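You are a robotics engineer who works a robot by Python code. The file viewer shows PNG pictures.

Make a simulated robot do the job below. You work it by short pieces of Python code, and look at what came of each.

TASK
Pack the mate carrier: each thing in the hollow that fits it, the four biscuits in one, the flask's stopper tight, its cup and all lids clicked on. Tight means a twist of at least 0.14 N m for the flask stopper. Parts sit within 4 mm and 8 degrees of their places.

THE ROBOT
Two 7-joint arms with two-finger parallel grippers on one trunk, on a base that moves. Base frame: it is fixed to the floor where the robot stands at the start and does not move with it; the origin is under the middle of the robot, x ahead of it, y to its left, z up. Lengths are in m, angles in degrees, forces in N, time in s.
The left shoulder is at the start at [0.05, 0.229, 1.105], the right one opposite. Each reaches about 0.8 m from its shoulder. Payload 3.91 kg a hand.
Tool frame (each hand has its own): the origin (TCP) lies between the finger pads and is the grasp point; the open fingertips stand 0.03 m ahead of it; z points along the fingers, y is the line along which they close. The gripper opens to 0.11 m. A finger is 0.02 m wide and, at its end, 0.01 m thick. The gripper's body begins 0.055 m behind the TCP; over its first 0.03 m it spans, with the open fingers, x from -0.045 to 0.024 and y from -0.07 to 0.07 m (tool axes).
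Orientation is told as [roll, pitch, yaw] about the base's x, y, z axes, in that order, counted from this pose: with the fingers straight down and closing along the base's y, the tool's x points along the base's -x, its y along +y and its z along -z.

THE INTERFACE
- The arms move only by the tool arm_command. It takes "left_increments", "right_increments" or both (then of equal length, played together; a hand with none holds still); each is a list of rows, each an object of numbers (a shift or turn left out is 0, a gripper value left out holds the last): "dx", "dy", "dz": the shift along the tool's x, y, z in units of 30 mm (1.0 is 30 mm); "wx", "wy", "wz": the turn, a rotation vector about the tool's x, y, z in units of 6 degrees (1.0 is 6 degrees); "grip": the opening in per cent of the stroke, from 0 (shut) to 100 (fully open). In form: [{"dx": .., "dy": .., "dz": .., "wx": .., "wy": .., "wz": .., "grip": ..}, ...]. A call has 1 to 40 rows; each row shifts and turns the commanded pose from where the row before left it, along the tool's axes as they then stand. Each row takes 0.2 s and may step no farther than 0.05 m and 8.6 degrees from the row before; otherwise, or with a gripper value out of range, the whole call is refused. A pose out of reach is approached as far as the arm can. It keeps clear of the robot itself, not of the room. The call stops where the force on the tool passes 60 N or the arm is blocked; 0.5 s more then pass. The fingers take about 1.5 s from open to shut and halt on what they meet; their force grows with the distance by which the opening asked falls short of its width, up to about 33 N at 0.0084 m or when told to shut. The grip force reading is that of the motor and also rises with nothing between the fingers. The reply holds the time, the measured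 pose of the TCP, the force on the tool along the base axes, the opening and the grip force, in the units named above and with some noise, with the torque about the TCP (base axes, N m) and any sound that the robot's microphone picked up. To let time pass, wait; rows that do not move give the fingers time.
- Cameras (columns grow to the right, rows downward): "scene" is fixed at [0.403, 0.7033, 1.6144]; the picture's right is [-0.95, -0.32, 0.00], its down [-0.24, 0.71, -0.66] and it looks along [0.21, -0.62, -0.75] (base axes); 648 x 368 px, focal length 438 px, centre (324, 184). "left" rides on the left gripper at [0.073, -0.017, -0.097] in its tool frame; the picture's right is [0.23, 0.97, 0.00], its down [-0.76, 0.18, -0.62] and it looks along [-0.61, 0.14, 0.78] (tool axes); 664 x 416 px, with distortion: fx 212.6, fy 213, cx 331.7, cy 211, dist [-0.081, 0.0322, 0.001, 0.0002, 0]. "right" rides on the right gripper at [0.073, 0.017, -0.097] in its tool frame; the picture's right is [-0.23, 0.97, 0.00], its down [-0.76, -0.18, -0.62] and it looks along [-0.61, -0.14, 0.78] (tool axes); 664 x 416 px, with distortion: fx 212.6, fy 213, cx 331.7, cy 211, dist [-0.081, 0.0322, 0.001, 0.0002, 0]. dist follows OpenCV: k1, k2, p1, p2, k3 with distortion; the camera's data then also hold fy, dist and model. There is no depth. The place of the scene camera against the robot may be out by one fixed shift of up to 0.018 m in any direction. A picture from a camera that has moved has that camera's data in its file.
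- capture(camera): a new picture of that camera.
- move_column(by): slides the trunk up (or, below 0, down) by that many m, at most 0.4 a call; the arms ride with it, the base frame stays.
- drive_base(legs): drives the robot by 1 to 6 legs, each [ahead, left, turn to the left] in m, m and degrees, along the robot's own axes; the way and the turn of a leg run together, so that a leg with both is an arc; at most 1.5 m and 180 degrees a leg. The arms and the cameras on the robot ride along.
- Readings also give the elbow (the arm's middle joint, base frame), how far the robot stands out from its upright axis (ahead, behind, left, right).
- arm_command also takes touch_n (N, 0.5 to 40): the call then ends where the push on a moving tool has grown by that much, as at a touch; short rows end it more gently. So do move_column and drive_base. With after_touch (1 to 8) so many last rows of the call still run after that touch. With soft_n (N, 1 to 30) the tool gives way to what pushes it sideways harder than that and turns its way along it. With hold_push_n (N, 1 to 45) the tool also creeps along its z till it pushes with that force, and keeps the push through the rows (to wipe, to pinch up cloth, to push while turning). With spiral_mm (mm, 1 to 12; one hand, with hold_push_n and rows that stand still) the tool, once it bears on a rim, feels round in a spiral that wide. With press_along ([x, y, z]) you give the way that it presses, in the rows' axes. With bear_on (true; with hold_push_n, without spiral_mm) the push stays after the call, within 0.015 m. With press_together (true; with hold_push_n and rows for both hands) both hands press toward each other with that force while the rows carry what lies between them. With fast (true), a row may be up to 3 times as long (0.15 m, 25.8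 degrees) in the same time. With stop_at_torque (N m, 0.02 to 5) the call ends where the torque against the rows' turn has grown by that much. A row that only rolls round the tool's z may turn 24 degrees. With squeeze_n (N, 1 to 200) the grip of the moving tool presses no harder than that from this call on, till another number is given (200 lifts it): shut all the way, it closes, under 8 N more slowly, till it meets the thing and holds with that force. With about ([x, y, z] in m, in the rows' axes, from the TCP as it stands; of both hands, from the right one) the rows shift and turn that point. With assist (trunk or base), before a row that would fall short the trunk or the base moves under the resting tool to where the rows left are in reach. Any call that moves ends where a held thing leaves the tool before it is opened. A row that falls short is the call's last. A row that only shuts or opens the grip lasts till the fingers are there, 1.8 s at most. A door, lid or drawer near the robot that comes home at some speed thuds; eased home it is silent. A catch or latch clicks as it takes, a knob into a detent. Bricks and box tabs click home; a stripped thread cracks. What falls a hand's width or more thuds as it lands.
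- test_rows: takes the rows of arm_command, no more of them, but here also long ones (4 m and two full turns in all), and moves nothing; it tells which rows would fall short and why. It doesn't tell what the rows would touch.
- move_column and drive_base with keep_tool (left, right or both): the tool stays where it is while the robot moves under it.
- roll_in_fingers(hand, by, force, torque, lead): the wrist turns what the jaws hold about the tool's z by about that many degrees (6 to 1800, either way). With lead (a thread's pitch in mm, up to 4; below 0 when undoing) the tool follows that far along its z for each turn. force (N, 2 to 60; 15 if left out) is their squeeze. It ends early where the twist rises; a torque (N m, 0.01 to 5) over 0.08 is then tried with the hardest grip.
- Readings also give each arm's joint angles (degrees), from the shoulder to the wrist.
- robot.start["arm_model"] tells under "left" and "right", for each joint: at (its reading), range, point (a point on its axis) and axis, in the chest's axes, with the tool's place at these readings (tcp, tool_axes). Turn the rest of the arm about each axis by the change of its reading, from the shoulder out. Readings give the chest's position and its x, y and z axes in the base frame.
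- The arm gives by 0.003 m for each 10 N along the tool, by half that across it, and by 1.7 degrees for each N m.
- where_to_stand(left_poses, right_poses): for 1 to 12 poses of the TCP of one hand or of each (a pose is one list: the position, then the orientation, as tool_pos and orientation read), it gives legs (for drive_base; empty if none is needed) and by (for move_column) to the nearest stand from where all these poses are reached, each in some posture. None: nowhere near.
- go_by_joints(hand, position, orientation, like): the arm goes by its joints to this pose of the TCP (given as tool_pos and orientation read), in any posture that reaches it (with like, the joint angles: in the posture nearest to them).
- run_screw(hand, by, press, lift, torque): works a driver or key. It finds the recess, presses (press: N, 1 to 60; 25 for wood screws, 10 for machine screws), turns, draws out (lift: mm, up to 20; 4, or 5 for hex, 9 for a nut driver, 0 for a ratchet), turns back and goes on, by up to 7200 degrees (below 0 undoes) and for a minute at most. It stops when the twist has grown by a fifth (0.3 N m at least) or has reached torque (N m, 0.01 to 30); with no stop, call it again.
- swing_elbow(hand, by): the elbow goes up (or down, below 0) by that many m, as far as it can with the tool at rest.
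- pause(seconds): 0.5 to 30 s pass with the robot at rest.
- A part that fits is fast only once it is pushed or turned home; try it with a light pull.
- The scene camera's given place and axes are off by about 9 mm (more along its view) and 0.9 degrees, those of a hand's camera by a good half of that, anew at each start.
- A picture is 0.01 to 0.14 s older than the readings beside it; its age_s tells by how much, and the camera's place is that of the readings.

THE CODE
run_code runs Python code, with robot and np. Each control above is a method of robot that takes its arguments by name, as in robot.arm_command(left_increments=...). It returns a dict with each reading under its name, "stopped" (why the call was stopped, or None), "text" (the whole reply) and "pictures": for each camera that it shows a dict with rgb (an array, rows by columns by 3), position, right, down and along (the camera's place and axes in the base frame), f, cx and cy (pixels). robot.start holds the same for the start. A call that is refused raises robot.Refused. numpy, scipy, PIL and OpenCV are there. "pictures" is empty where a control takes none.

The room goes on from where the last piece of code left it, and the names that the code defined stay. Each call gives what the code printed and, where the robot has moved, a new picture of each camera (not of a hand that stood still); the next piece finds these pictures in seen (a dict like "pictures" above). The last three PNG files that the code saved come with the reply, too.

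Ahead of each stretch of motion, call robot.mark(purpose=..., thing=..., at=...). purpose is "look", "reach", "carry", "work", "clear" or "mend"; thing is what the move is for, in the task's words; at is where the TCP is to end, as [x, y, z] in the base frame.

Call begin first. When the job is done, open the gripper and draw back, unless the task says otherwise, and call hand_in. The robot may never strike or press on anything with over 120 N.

Request:
begin()

```text
The code runs in /workdir/runs/start0.
clock: 0.0
left_tool_pos: [0.2838, 0.207, 1.1598]
left_orientation: [0.0, 0.0, 0.0]
left_contact_force: [-0.1, -0.4, 0.0]
left_torque: [0.01, -0.03, 0.0]
left_opening: 0.11
left_grip_force: 0.1
left_joint angles: [-10.7, 132.9, 50.5, 119.5, -36.9, 92.9, -125.0]
left_elbow: [0.1047, 0.4472, 1.3221]
right_tool_pos: [0.4076, -0.0851, 1.1047]
right_orientation: [0.0, -0.1, 0.0]
right_contact_force: [0.1, -0.3, 0.4]
right_torque: [0.0, -0.02, -0.03]
right_opening: 0.1098
right_grip_force: 0.1
right_joint angles: [100.2, 25.4, -67.1, 98.2, -75.7, 115.2, -102.1]
right_elbow: [0.3344, -0.3458, 1.1657]
trunk travel left (down, up): [-0.325, 0.178]
robot x, y, heading: [-0.0017, -0.0002, 0.0]
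stands out: [0.453, 0.295, 0.516, 0.412]
chest position: [0.0001, -0.0006, 1.1043]
chest axes: [[1.0, 0.0, 0.0], [0.0, 1.0, 0.0], [0.0, 0.0, 1.0]]
at 0 s; pictures: scene, right, left
```

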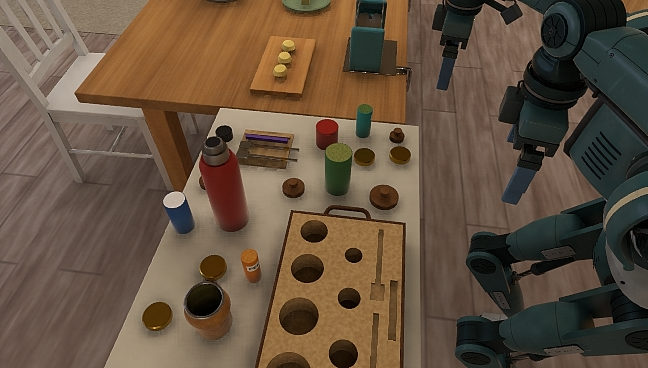

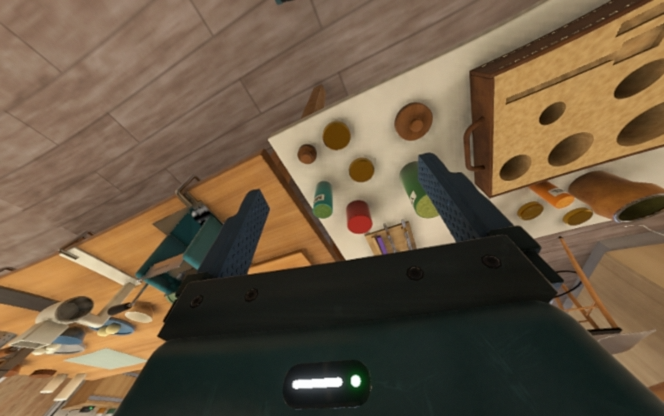

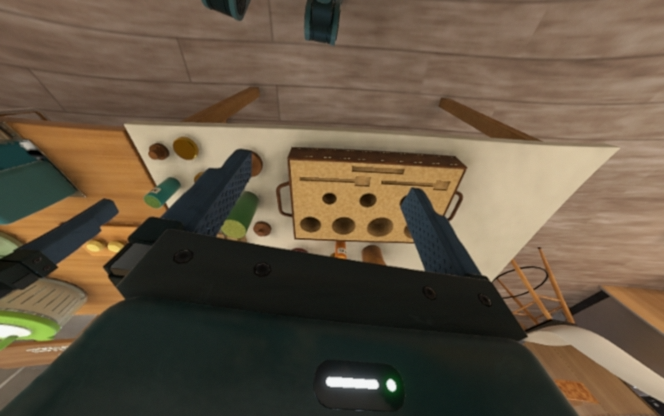

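```python
from PIL import Image
import cv2
S=robot.start
print(S.keys())
print(S['text'])
for k,p in S['pictures'].items():
    print(k,{a:(b if a!='rgb' else b.shape) for a,b in p.items()})
print(S['arm_model'])
def up(rgb,box,s,name):
    x0,y0,x1,y1=box
    im=Image.fromarray(rgb).crop(box).resize((int((x1-x0)*s),int((y1-y0)*s)),Image.LANCZOS)
    im.save(name)
sc=S['pictures']['scene']['rgb']
up(sc,(130,80,440,260),4.5,'a.png')
up(sc,(120,190,430,368),4.5,'b.png')
up(sc,(200,0,440,130),5,'c.png')
```

```text
dict_keys(['stopped', 'text', 'clock', 'left_tool_pos', 'left_orientation', 'left_contact_force', 'left_torque', 'left_opening', 'left_grip_force', 'left_joint angles', 'left_elbow', 'right_tool_pos', 'right_orientation', 'right_contact_force', 'right_torque', 'right_opening', 'right_grip_force', 'right_joint angles', 'right_elbow', 'trunk travel left (down, up)', 'robot x, y, heading', 'stands out', 'chest position', 'chest axes', 'pictures', 'arm_model'])
clock: 0.0
left_tool_pos: [0.2838, 0.207, 1.1598]
left_orientation: [0.0, 0.0, 0.0]
left_contact_force: [-0.1, -0.4, 0.0]
left_torque: [0.01, -0.03, 0.0]
left_opening: 0.11
left_grip_force: 0.1
left_joint angles: [-10.7, 132.9, 50.5, 119.5, -36.9, 92.9, -125.0]
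left_elbow: [0.1047, 0.4472, 1.3221]
right_tool_pos: [0.4076, -0.0851, 1.1047]
right_orientation: [0.0, -0.1, 0.0]
right_contact_force: [0.1, -0.3, 0.4]
right_torque: [0.0, -0.02, -0.03]
right_opening: 0.1098
right_grip_force: 0.1
right_joint angles: [100.2, 25.4, -67.1, 98.2, -75.7, 115.2, -102.1]
right_elbow: [0.3344, -0.3458, 1.1657]
trunk travel left (down, up): [-0.325, 0.178]
robot x, y, heading: [-0.0017, -0.0002, 0.0]
stands out: [0.453, 0.295, 0.516, 0.412]
chest position: [0.0001, -0.0006, 1.1043]
chest axes: [[1.0, 0.0, 0.0], [0.0, 1.0, 0.0], [0.0, 0.0, 1.0]]
scene {'position': array([0.403 , 0.7033, 1.6144]), 'right': array([-0.9465, -0.3228,  0.    ]), 'down': array([-0.2431,  0.7127, -0.658 ]), 'along': array([ 0.2124, -0.6228, -0.753 ]), 'f': 438.0, 'cx': 324.0, 'cy': 184.0, 'age_s': 0.035, 'rgb': (368, 648, 3)}
right {'position': array([ 0.3353, -0.0695,  1.201 ]), 'right': array([2.276e-01, 9.737e-01, 6.000e-04]), 'down': array([ 0.7611, -0.1782,  0.6237]), 'along': array([ 0.6074, -0.1415, -0.7816]), 'f': 212.6, 'cx': 331.7, 'cy': 211.0, 'fy': 213.0, 'dist': array([-0.081 ,  0.0322,  0.001 ,  0.0002,  0.    ]), 'model': 'radial', 'age_s': 0.046, 'rgb': (416, 664, 3)}
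left {'position': array([0.2128, 0.1893, 1.2615]), 'right': array([-2.282e-01,  9.736e-01, -1.000e-04]), 'down': array([0.7621, 0.1786, 0.6223]), 'along': array([ 0.606 ,  0.1418, -0.7828]), 'f': 212.6, 'cx': 331.7, 'cy': 211.0, 'fy': 213.0, 'dist': array([-0.081 ,  0.0322,  0.001 ,  0.0002,  0.    ]), 'model': 'radial', 'age_s': 0.032, 'rgb': (416, 664, 3)}
{'left': {'at': [-10.66, 132.94, 50.53, 119.5, -36.87, 92.94, -125.0], 'range': [[-66.0, 170.0], [-23.0, 147.0], [-147.0, 147.0], [2.0, 144.0], [-164.0, 164.0], [-115.0, 115.0], [-172.0, 172.0]], 'point': [[0.05, 0.1646, 0.0], [0.05, 0.229, 0.0], [0.0617, 0.2971, 0.0623], [0.1036, 0.4454, 0.2163], [0.168, 0.3744, 0.2372], [0.2848, 0.2075, 0.2477], [0.2848, 0.2075, 0.1927]], 'axis': [[0.0, -1.0, 0.0], [0.9828, 0.0, -0.1849], [-0.126, -0.7321, -0.6695], [0.6726, 0.433, -0.6001], [-0.5726, 0.8182, -0.0515], [0.8193, 0.5734, -0.001], [0.0007, 0.0007, 1.0]], 'slides': [False, False, False, False, False, False, False], 'tcp': [0.2847, 0.2074, 0.0577], 'tool_axes': [[-1.0, 0.0003, 0.0007], [0.0003, 1.0, -0.0007], [-0.0007, -0.0007, -1.0]]}, 'right': {'at': [100.23, 25.4, -67.13, 98.17, -75.71, 115.16, -102.1], 'range': [[-66.0, 170.0], [-23.0, 147.0], [-147.0, 147.0], [2.0, 144.0], [-164.0, 164.0], [-115.0, 115.0], [-172.0, 172.0]], 'point': [[0.05, -0.1646, 0.0], [0.05, -0.229, 0.0], [0.1327, -0.2689, 0.0149], [0.332, -0.3453, 0.0588], [0.3688, -0.2665, 0.1041], [0.4076, -0.086, 0.1908], [0.4076, -0.086, 0.1358]], 'axis': [[0.0, -1.0, 0.0], [0.1776, 0.0, -0.9841], [0.889, -0.4289, 0.1604], [-0.3277, -0.3511, 0.8771], [0.1903, 0.8848, 0.4253], [-0.9777, 0.2101, 0.0003], [-0.0003, 0.0001, -1.0]], 'slides': [False, False, False, False, False, False, False], 'tcp': [0.4075, -0.086, 0.0008], 'tool_axes': [[-1.0, 0.0005, 0.0003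], [0.0005, 1.0, 0.0001], [-0.0003, 0.0001, -1.0]]}}
at 0 s; pictures: a.png, b.png, c.png
```

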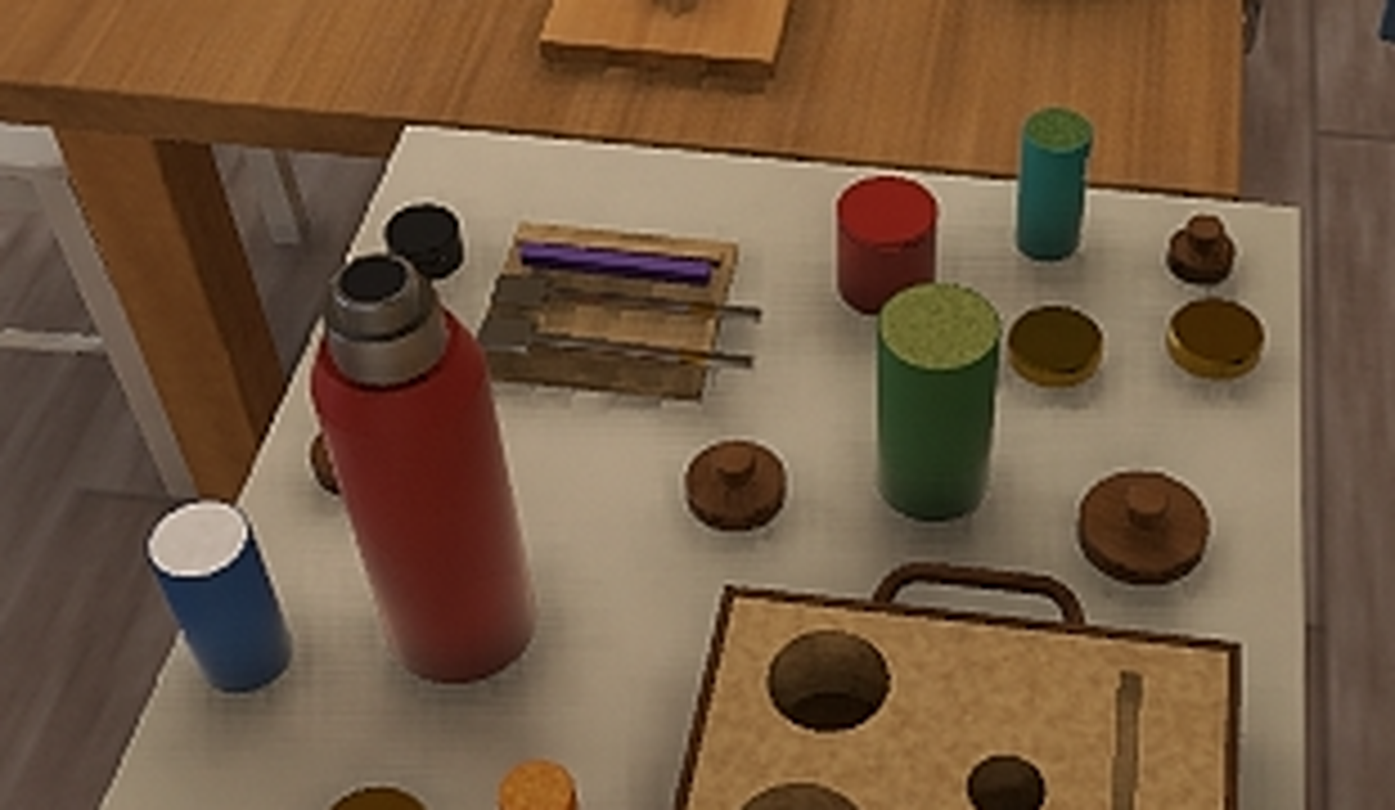

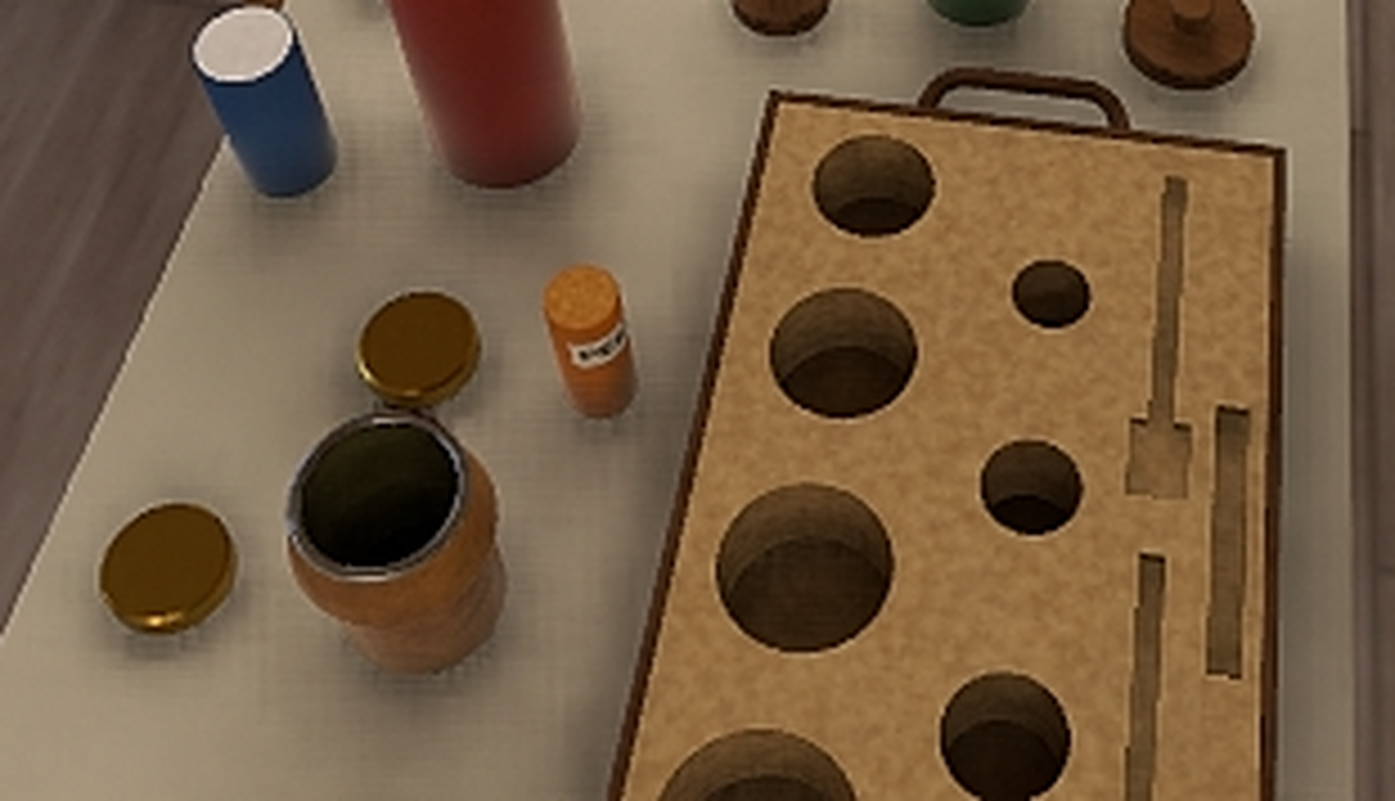

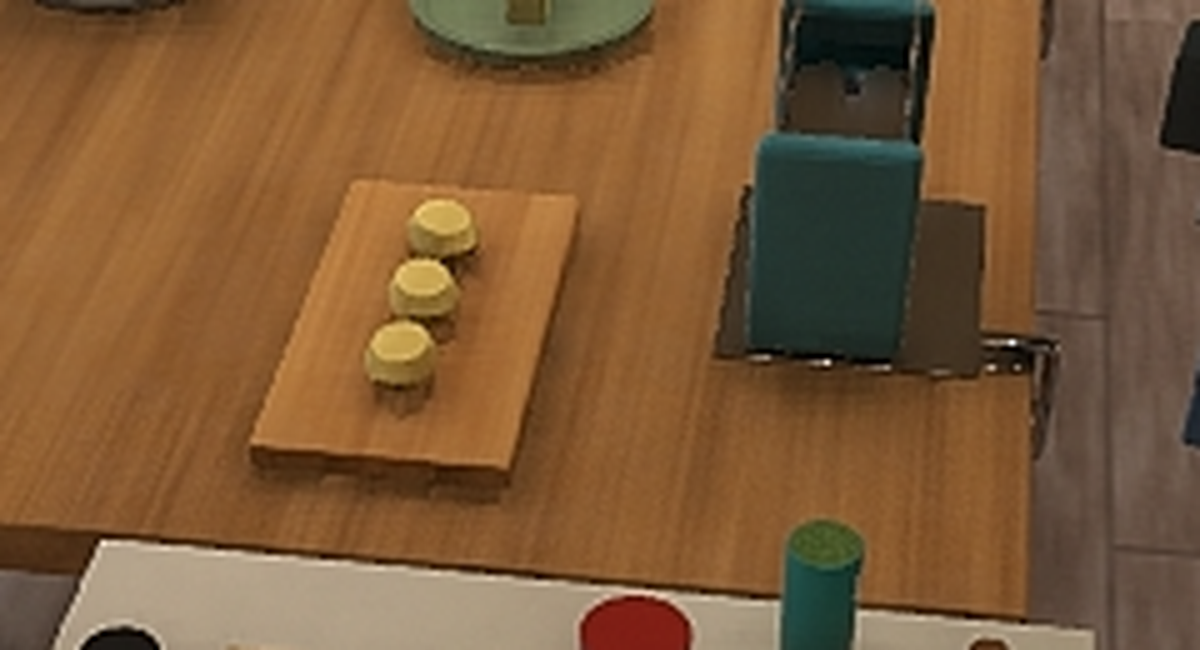

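```python
up(S['pictures']['right']['rgb'],(250,0,664,280),3.5,'a.png')
up(S['pictures']['left']['rgb'],(110,100,480,290),4,'b.png')
import time
ims=[]
for i in range(12):
    r=robot.capture(camera='scene')
    ims.append(r['pictures']['scene']['rgb'].astype(float))
print(r['text']); print(r.keys())
print(np.std(ims,axis=0).mean())
sc_avg=np.mean(ims,axis=0).round().astype(np.uint8)
up(sc_avg,(110,80,440,368),4,'c.png')
```

```text
taken
dict_keys(['stopped', 'text', 'taken', 'pictures'])
0.712730769848448
at 0 s; pictures: a.png, b.png, c.png
```

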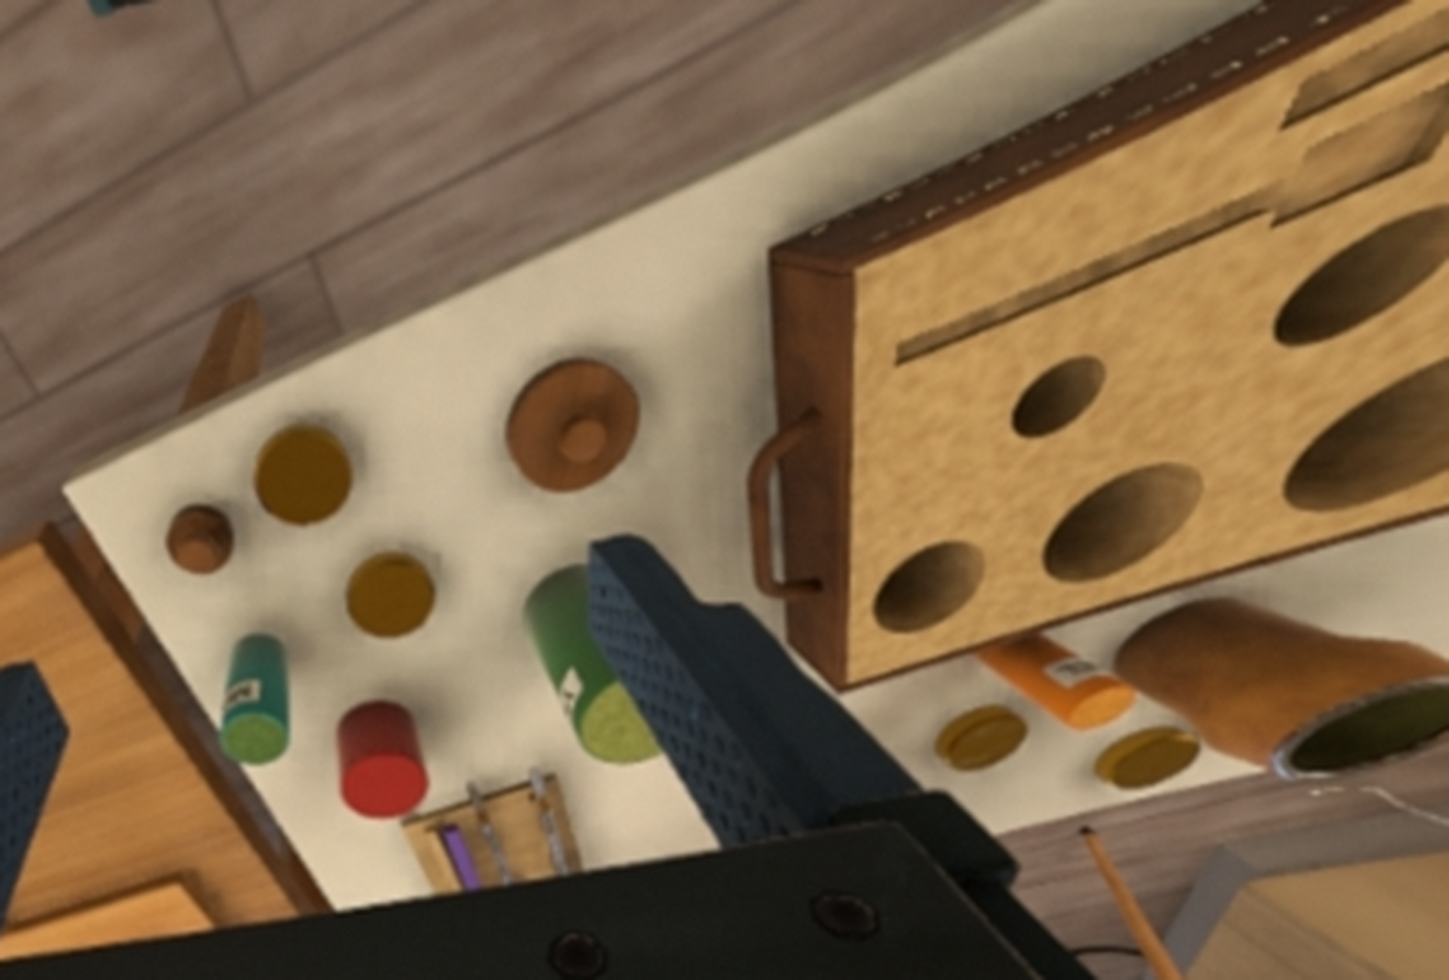

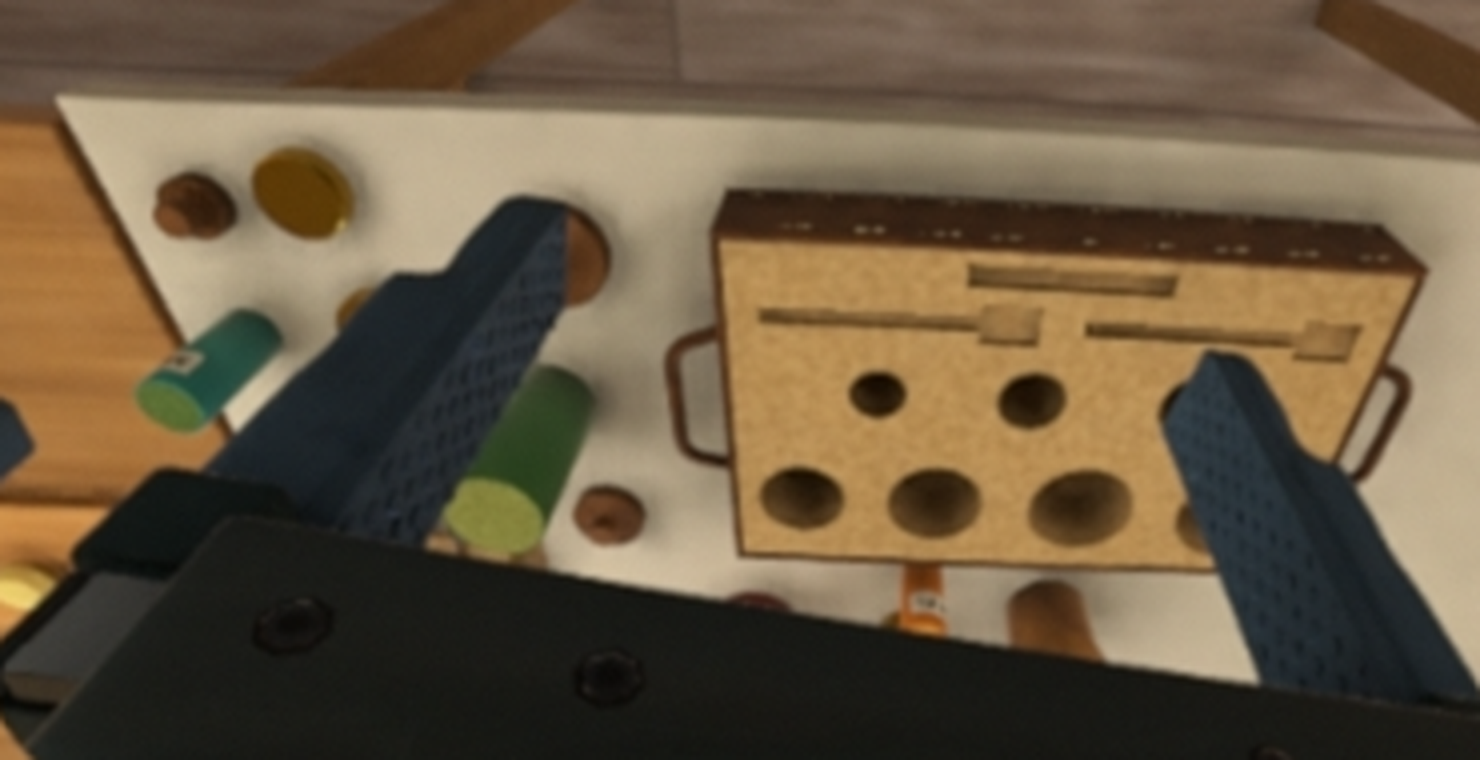

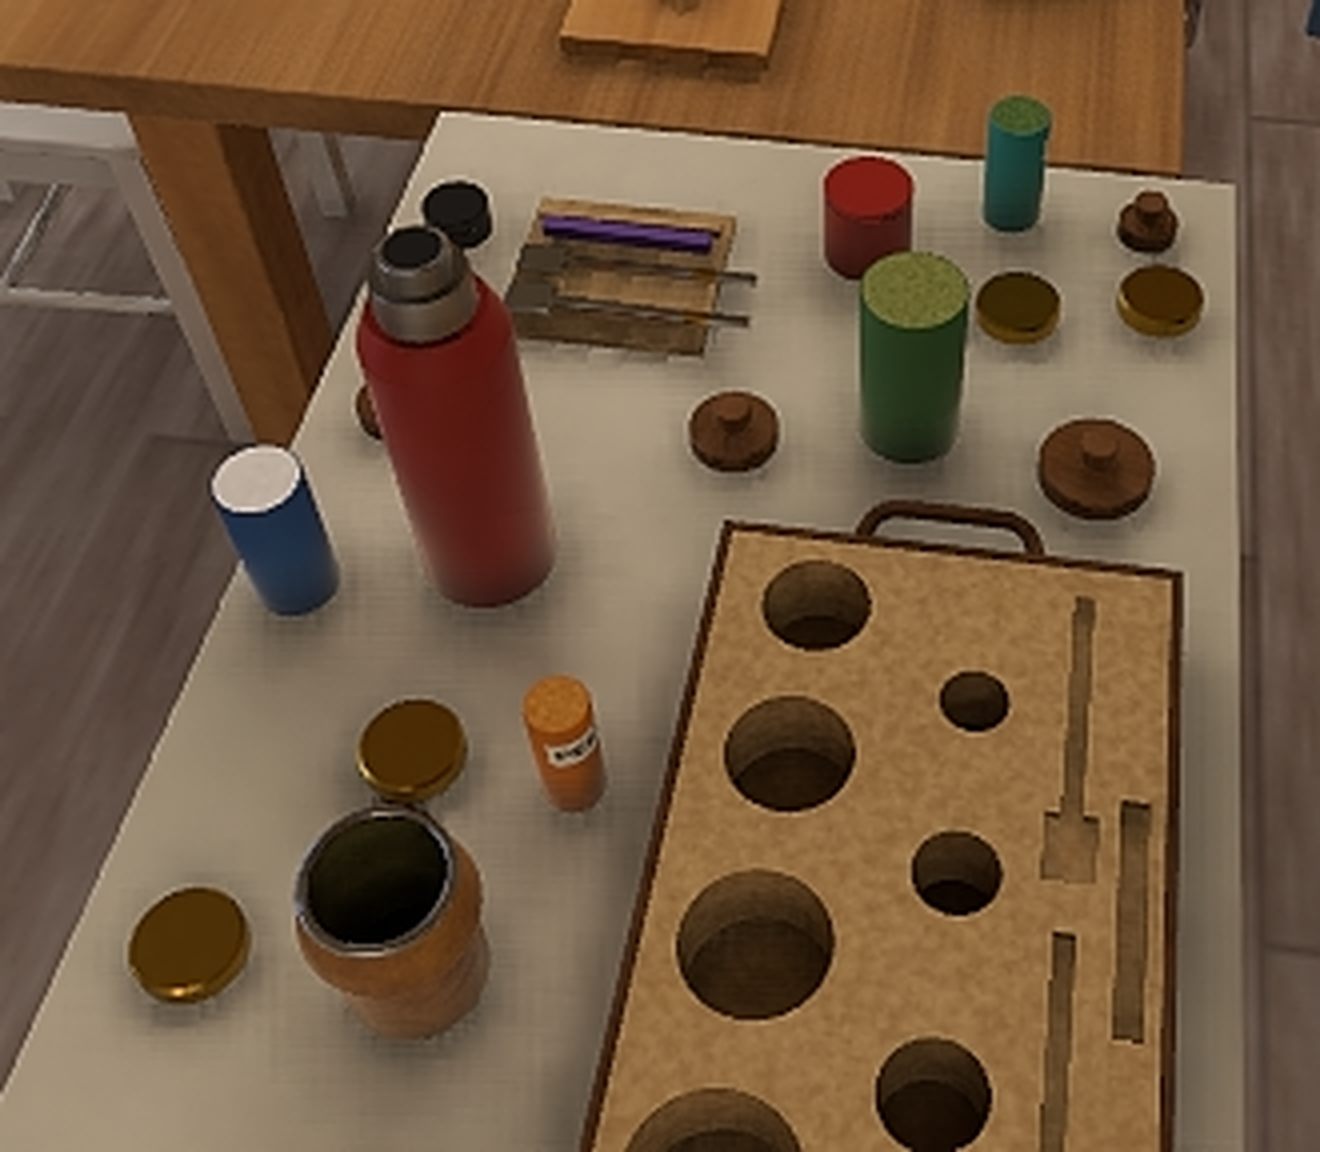

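```python
from scipy.spatial.transform import Rotation as Rot
from scipy.optimize import least_squares
np.set_printoptions(precision=4,suppress=True,linewidth=150)
def camR(c): return np.stack([c['right'],c['down'],c['along']],1)
def orth(R):
    u,s,vt=np.linalg.svd(R); return u@vt
def proj(c,P):
    P=np.atleast_2d(P); q=(P-c['position'])@camR(c)
    x=q[:,0]/q[:,2]; y=q[:,1]/q[:,2]
    if 'dist' in c:
        k1,k2,p1,p2,k3=c['dist']; r2=x*x+y*y; d=1+k1*r2+k2*r2*r2+k3*r2**3
        x,y=x*d+2*p1*x*y+p2*(r2+2*x*x), y*d+p1*(r2+2*y*y)+2*p2*x*y
    return np.stack([c['cx']+c['f']*x,c['cy']+c.get('fy',c['f'])*y],1)
def ray(c,uv):
    uv=np.atleast_2d(np.array(uv,float))
    xd=(uv[:,0]-c['cx'])/c['f']; yd=(uv[:,1]-c['cy'])/c.get('fy',c['f'])
    x,y=xd.copy(),yd.copy()
    if 'dist' in c:
        k1,k2,p1,p2,k3=c['dist']
        for i in range(40):
            r2=x*x+y*y; d=1+k1*r2+k2*r2*r2
            x=(xd-(2*p1*x*y+p2*(r2+2*x*x)))/d; y=(yd-(p1*(r2+2*y*y)+2*p2*x*y))/d
    d=np.stack([x,y,np.ones_like(x)],1)@camR(c).T
    return d/np.linalg.norm(d,axis=1,keepdims=True)
def onz(c,uv,z):
    d=ray(c,uv); t=(z-c['position'][2])/d[:,2]
    return (c['position']+d*t[:,None]).squeeze()
def tri(obs):
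    A=np.zeros((3,3));b=np.zeros(3)
    for c,uv in obs:
        d=ray(c,uv)[0]; M=np.eye(3)-np.outer(d,d); A+=M; b+=M@c['position']
    P=np.linalg.solve(A,b)
    return P,[np.round(proj(c,P)[0]-uv,1) for c,uv in obs]
def grab(cam,n=8):
    ims=[]
    for i in range(n):
        p=robot.capture(camera=cam)['pictures'][cam]; ims.append(p)
    q=dict(ims[-1]); q['rgb']=np.mean([p['rgb'].astype(float) for p in ims],0).round().astype(np.uint8)
    for k in ('position','right','down','along'): q[k]=np.mean([p[k] for p in ims],0)
    return q
cs=grab('scene');cl=grab('left');cr=grab('right')
print(cl['position'],cr['position'])
fs=lambda X,Y:np.array([110+X/4,80+Y/4]); fl=lambda X,Y:np.array([110+X/4,100+Y/4]); fr=lambda X,Y:np.array([250+X/3.5,Y/3.5])
F={
'tcorner':dict(s=fs(1236,184),l=fl(56,96),r=fr(64,488)),
'carNR':dict(s=fs(1184,572),l=fl(712,234),r=fr(852,266)),
'carFR':dict(s=fs(725,520),l=fl(738,556),r=fr(840,692)),
'h1':dict(s=fs(817,605),l=fl(802,497),r=fr(929,586)),
'h2':dict(s=fs(790,753),l=fl(934,503),r=fr(1122,521)),
'h3':dict(s=fs(756,944),l=fl(1080,508)),
'h5':dict(s=fs(974,701),l=fl(877,394),r=fr(1058,396)),
'h6':dict(s=fs(957,873),l=fl(1031,400)),
'bis1':dict(s=fs(1161,294),l=fl(298,195),r=fr(303,476)),
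'bis2':dict(s=fs(1018,301),r=fr(391,597)),
'bis3':dict(s=fs(411,745),r=fr(985,741)),
'bis4':dict(s=fs(188,938),r=fr(1152,760)),
'lidS':dict(s=fs(1152,201),l=fl(170,218),r=fr(200,553)),
'lidL':dict(s=fs(1100,447),r=fr(583,440)),
'lidM':dict(s=fs(735,411),l=fl(602,526)),
'teal':dict(s=fs(1020,116),l=fl(168,404),r=fr(254,738)),
'green':dict(s=fs(915,290),l=fl(495,516),r=fr(623,722)),
'orange':dict(s=fs(558,703),r=fr(1102,706)),
'cup':dict(s=fs(869,184),r=fr(385,785)),
'slotend':dict(s=fs(1085,598),l=fl(760,315),r=fr(897,355)),
}
C=dict(s=cs,l=cl,r=cr)
for k,o in F.items():
    print(k,*tri([(C[a],uv) for a,uv in o.items()]))
```

```text
[0.2128 0.1893 1.2615] [ 0.3353 -0.0695  1.201 ]
tcorner [ 0.441  -0.2167  0.8204] [array([2. , 5.1]), array([-3.8,  5.2]), array([-1.9,  0. ])]
carNR [0.412  0.1408 0.87  ] [array([1. , 2.6]), array([-2.7,  2.1]), array([ 0.9, -0.9])]
carFR [0.6457 0.185  0.8629] [array([3.7, 4.8]), array([-0.8,  2. ]), array([-1.8,  3.6])]
h1 [0.5824 0.2181 0.8617] [array([3.4, 3.9]), array([-0.9,  1.7]), array([-1.6,  3.2])]
h2 [0.5666 0.302  0.8607] [array([3.5, 3.2]), array([-0.4,  1. ]), array([-2.3,  3.9])]
h3 [0.5535 0.3956 0.8566] [array([1.2, 1.9]), array([-1.1,  1.1])]
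h5 [0.4914 0.2458 0.8625] [array([2.7, 2.8]), array([-1.3,  1.3]), array([-1.1,  2.8])]
h6 [0.4767 0.3345 0.8603] [array([1.3, 1.8]), array([-1.2,  1.3])]
bis1 [ 0.4645 -0.0927  0.8279] [array([2.8, 4.8]), array([-2.9,  4.2]), array([-1.2,  1.5])]
bis2 [ 0.5487 -0.0597  0.8325] [array([2.9, 2.9]), array([-0.6,  5.2])]
bis3 [0.7629 0.3383 0.8151] [array([3.5, 4. ]), array([-1. ,  4.4])]
bis4 [0.8134 0.4661 0.813 ] [array([4. , 4.6]), array([-1.3,  4.5])]
lidS [ 0.4855 -0.154   0.8453] [array([3. , 5.3]), array([-2.4,  5.1]), array([-2.2,  1.7])]
lidL [0.475  0.044  0.8421] [array([1.9, 1.3]), array([-0.4,  3.3])]
lidM [0.6901 0.0769 0.8184] [array([1.3, 4.4]), array([-2.9,  2.6])]
teal [ 0.5763 -0.1488  0.8928] [array([2.8, 6.2]), array([-1.9,  4.5]), array([-2.9,  3. ])]
green [0.5894 0.0409 0.9171] [array([2. , 5.2]), array([-3. ,  2.3]), array([-0.4,  2.8])]
orange [0.6773 0.3244 0.8812] [array([3.4, 3.7]), array([-1.5,  4.9])]
cup [ 0.6557 -0.0848  0.8721] [array([2.8, 4.5]), array([-1.2,  6.2])]
slotend [0.4549 0.1707 0.8651] [array([2.1, 3.2]), array([-2.5,  1.7]), array([0.4, 1.5])]
at 0 s; pictures: none, as the robot has not moved
```

```python
def corr(c,x):
    R=orth(camR(c)); d=dict(c)
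    d['position']=c['position']+R@x[:3]
    R2=R@Rot.from_rotvec(x[3:6]).as_matrix()
    d['right'],d['down'],d['along']=R2.T
    return d
names=list(F)
P0=np.array([tri([(C[a],uv) for a,uv in F[k].items()])[0] for k in names])
def res(x):
    cc={a:corr(C[a],x[6*i:6*i+6]) for i,a in enumerate('slr')}
    P=x[18:].reshape(-1,3); r=[]
    for k,p in zip(names,P):
        for a,uv in F[k].items(): r+=list((proj(cc[a],p)[0]-uv)/0.5)
    r+=list(x[:3]/0.008)+list(x[3:6]/np.radians(0.6))
    for i in (1,2): r+=list(x[6*i:6*i+3]/0.0035)+list(x[6*i+3:6*i+6]/np.radians(0.35))
    z={k:p[2] for k,p in zip(names,P)}
    for g in (['h1','h2','h3','h5','h6','slotend'],['bis1','bis2','bis3','bis4'],['lidS','lidL','lidM'],['carNR','carFR']):
        m=np.mean([z[k] for k in g]); r+=[(z[k]-m)/0.0005 for k in g]
    return np.array(r)
s=least_squares(res,np.r_[np.zeros(18),P0.ravel()],loss='soft_l1')
x=s.x; print(s.cost)
for i in range(3): print(x[6*i:6*i+3]*1000,np.degrees(x[6*i+3:6*i+6]))
cc={a:corr(C[a],x[6*i:6*i+6]) for i,a in enumerate('slr')}
cov=np.linalg.inv(s.jac.T@s.jac); sd=np.sqrt(np.diag(cov))[18:].reshape(-1,3)
for k,p,e in zip(names,x[18:].reshape(-1,3),sd):
    print(k,p,e,[np.round(proj(cc[a],p)[0]-uv,1) for a,uv in F[k].items()])
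X0=x[:18].copy()
up(cl['rgb'],(0,0,664,416),2.2,'a.png');up(cr['rgb'],(0,0,664,416),2.2,'b.png')
```

```text
23.817793345707166
[-5.5773 10.422  11.8817] [-0.7854 -0.0077 -0.149 ]
[1.5723 0.3768 0.6448] [-0.1782  0.4669 -0.6873]
[-2.6647  0.744  -2.4443] [-0.4974 -0.4588  0.191 ]
tcorner [ 0.4538 -0.2343  0.7829] [0.0054 0.008  0.0101] [array([-0.4,  0. ]), array([-0.3, -0.2]), array([ 0.3, -0.1])]
carNR [0.4197 0.1482 0.8491] [0.0042 0.0039 0.0076] [array([-1.2, -0. ]), array([0.2, 0.2]), array([-0.4, -0.8])]
carFR [0.6563 0.1935 0.8487] [0.0076 0.0048 0.0076] [array([ 0.2, -0. ]), array([-0.2,  0.2]), array([0.3, 0.2])]
h1 [0.592  0.2277 0.8467] [0.0066 0.0048 0.0076] [array([ 0.1, -0.1]), array([0.1, 0.1]), array([0., 0.])]
h2 [0.5748 0.3135 0.8468] [0.0064 0.0056 0.0076] [array([0.2, 0.2]), array([ 0.2, -0.2]), array([-0.1,  0.4])]
h3 [0.5562 0.4088 0.8467] [0.0062 0.0068 0.0076] [array([-0.1,  0. ]), array([-0. , -0.1])]
h5 [0.4991 0.2562 0.8467] [0.0052 0.0048 0.0076] [array([ 0.1, -0. ]), array([ 0.1, -0.1]), array([0. , 0.2])]
h6 [0.4809 0.3467 0.8467] [0.0051 0.0058 0.0076] [array([-0., -0.]), array([ 0. , -0.1])]
bis1 [ 0.4754 -0.0979  0.7989] [0.0052 0.0055 0.0087] [array([0.7, 0.2]), array([-0. ,  0.1]), array([0. , 0.3])]
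bis2 [ 0.5608 -0.0622  0.7989] [0.0065 0.0052 0.0087] [array([0.4, 0.1]), array([0.1, 0.3])]
bis3 [0.7728 0.3476 0.799 ] [0.0099 0.0066 0.0087] [array([-0.1, -0.1]), array([-0. , -0.2])]
bis4 [0.8228 0.4757 0.799 ] [0.0109 0.0085 0.0087] [array([0.1, 0.2]), array([-0.1,  0.1])]
lidS [ 0.4993 -0.1651  0.8128] [0.0056 0.0065 0.0084] [array([0.3, 0.3]), array([0.7, 0.1]), array([-0.8,  0.2])]
lidL [0.4833 0.049  0.8127] [0.0051 0.0041 0.0084] [array([-0.3, -0.1]), array([-0. , -0.3])]
lidM [0.6921 0.0921 0.8126] [0.0084 0.0049 0.0084] [array([ 0.3, -0. ]), array([0.1, 1. ])]
teal [ 0.5913 -0.1546  0.8699] [0.007  0.0063 0.0078] [array([ 0. , -0.4]), array([0.3, 0.2]), array([-0.1, -0.3])]
green [0.604  0.0446 0.8983] [0.0068 0.0044 0.0071] [array([-2.1, -0.2]), array([-1.1, -0.5]), array([ 0.5, -0.3])]
orange [0.6856 0.3348 0.8672] [0.0081 0.0061 0.0074] [array([0., 0.]), array([-0.,  0.])]
cup [ 0.6704 -0.0878  0.8441] [0.0081 0.0057 0.008 ] [array([0., 0.]), array([-0.,  0.])]
slotend [0.4628 0.1788 0.8467] [0.0047 0.0041 0.0076] [array([-0.2,  0. ]), array([-0.4, -0.1]), array([ 0.2, -0. ])]
at 0 s; pictures: a.png, b.png
```

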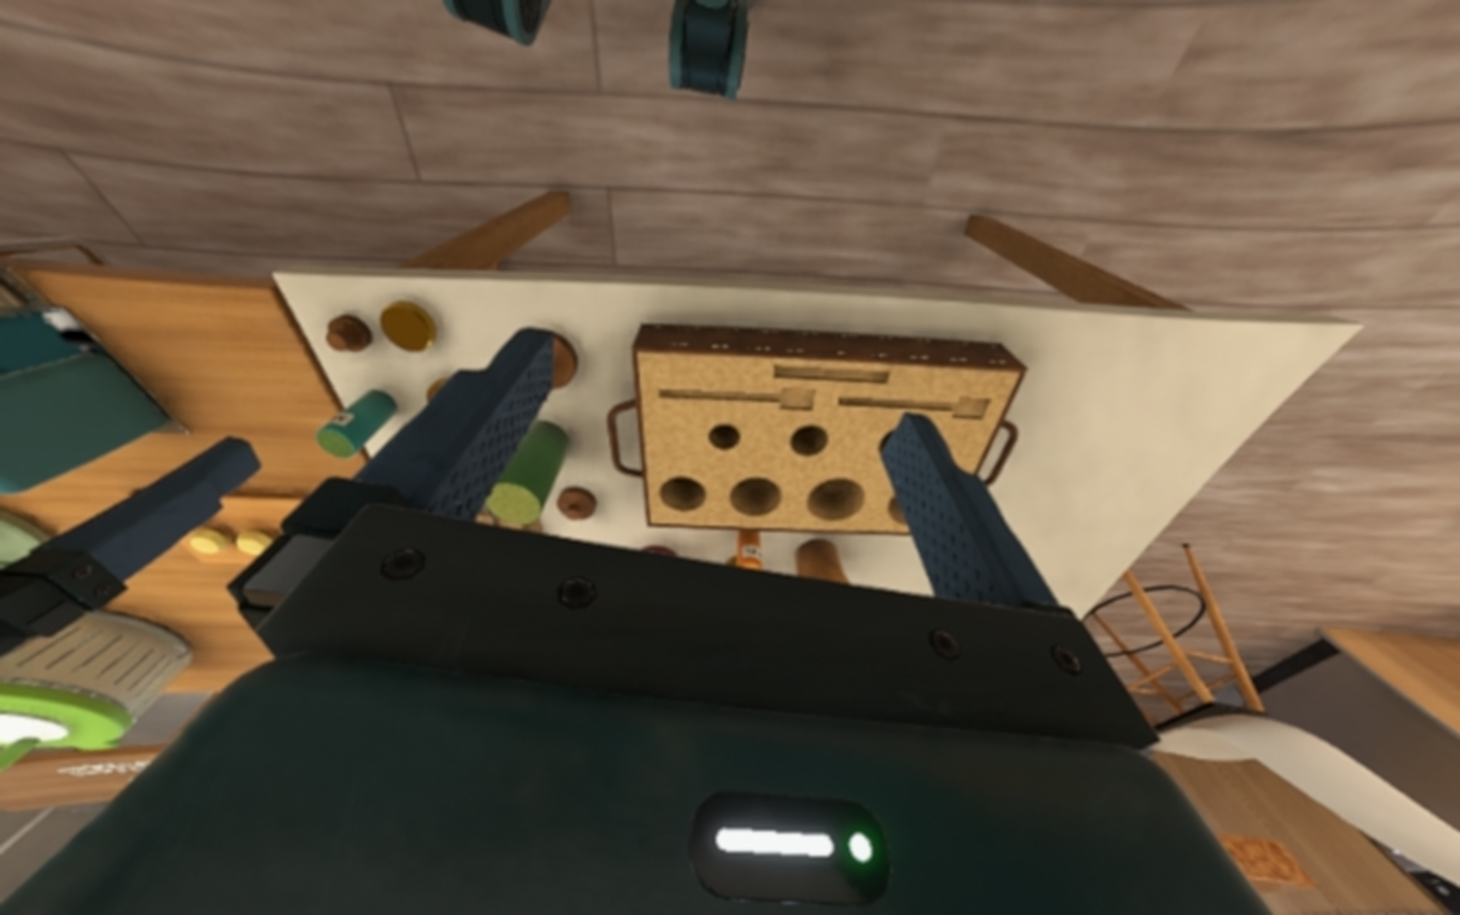

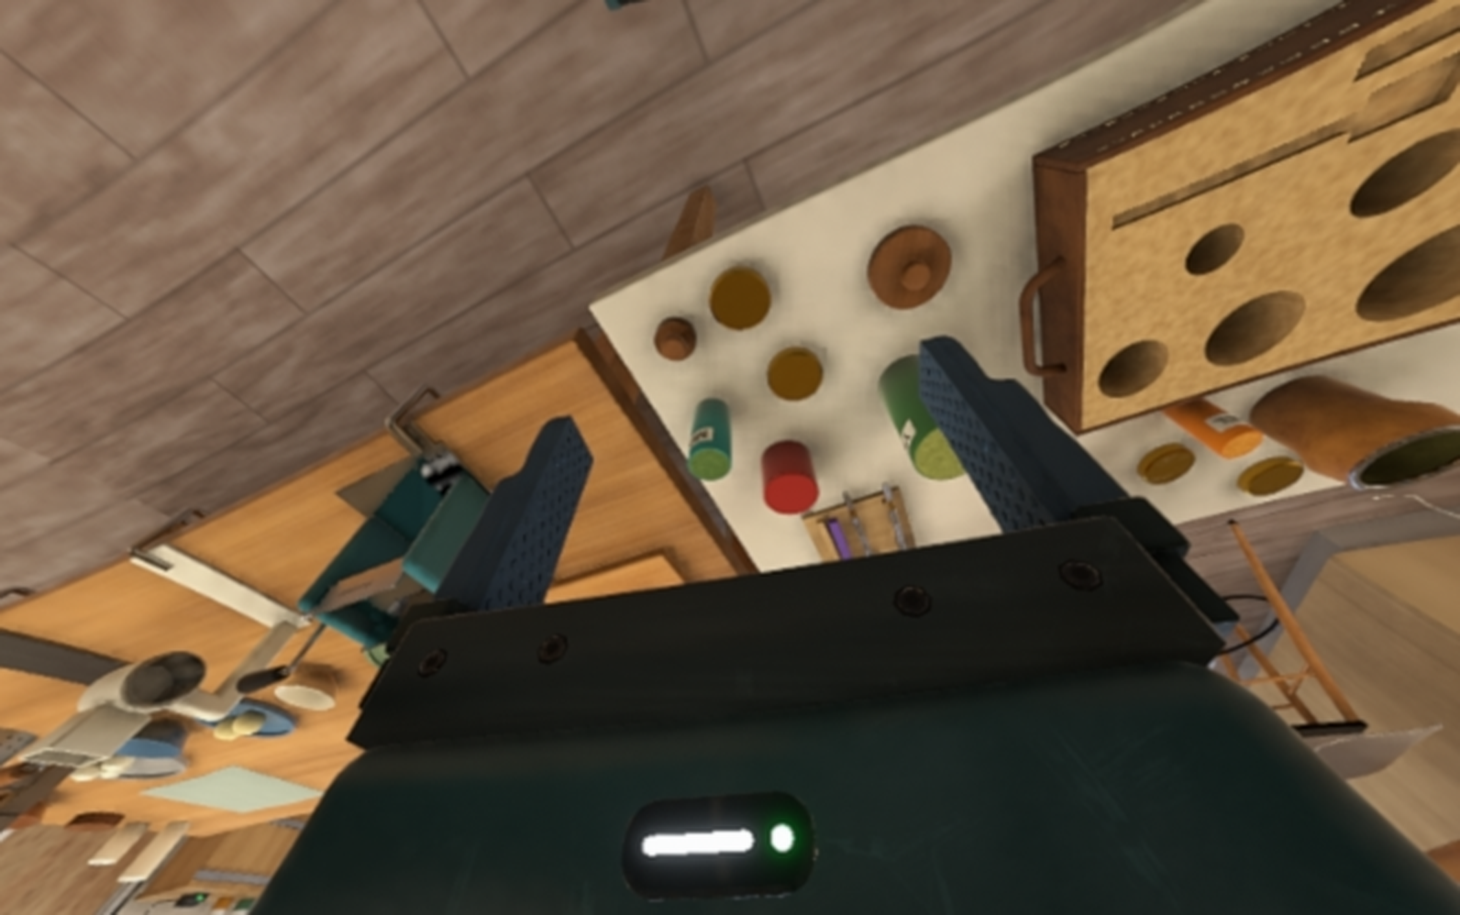

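```python
from PIL import ImageDraw
def tiles(items,name,s=10,w=24,gain=1.0,cols=6):
    n=len(items); rows=(n+cols-1)//cols
    out=Image.new('RGB',(cols*w*s,rows*w*s))
    for i,(rgb,(u,v)) in enumerate(items):
        x0,y0=int(round(u))-w//2,int(round(v))-w//2
        t=Image.fromarray((255*(rgb/255.)**(1/gain)).astype(np.uint8)).crop((x0,y0,x0+w,y0+w)).resize((w*s,w*s),Image.BICUBIC)
        d=ImageDraw.Draw(t); X,Y=(u-x0)*s,(v-y0)*s
        d.line([X-5,Y,X+5,Y],fill='red');d.line([X,Y-5,X,Y+5],fill='red'); d.text((2,2),f'{i}:{x0},{y0}',fill='yellow')
        out.paste(t,((i%cols)*w*s,(i//cols)*w*s))
    out.save(name)
def gam(rgb,g): return (255*(rgb/255.)**(1/g)).astype(np.uint8)
up(gam(cl['rgb'],1.8),(100,135,540,350),3.5,'a.png')
up(gam(cr['rgb'],1.8),(140,135,580,350),3.5,'b.png')
up(gam(cs['rgb'],1.5),(410,0,648,368),3.5,'c.png')
```

```text
at 0 s; pictures: a.png, b.png, c.png
```

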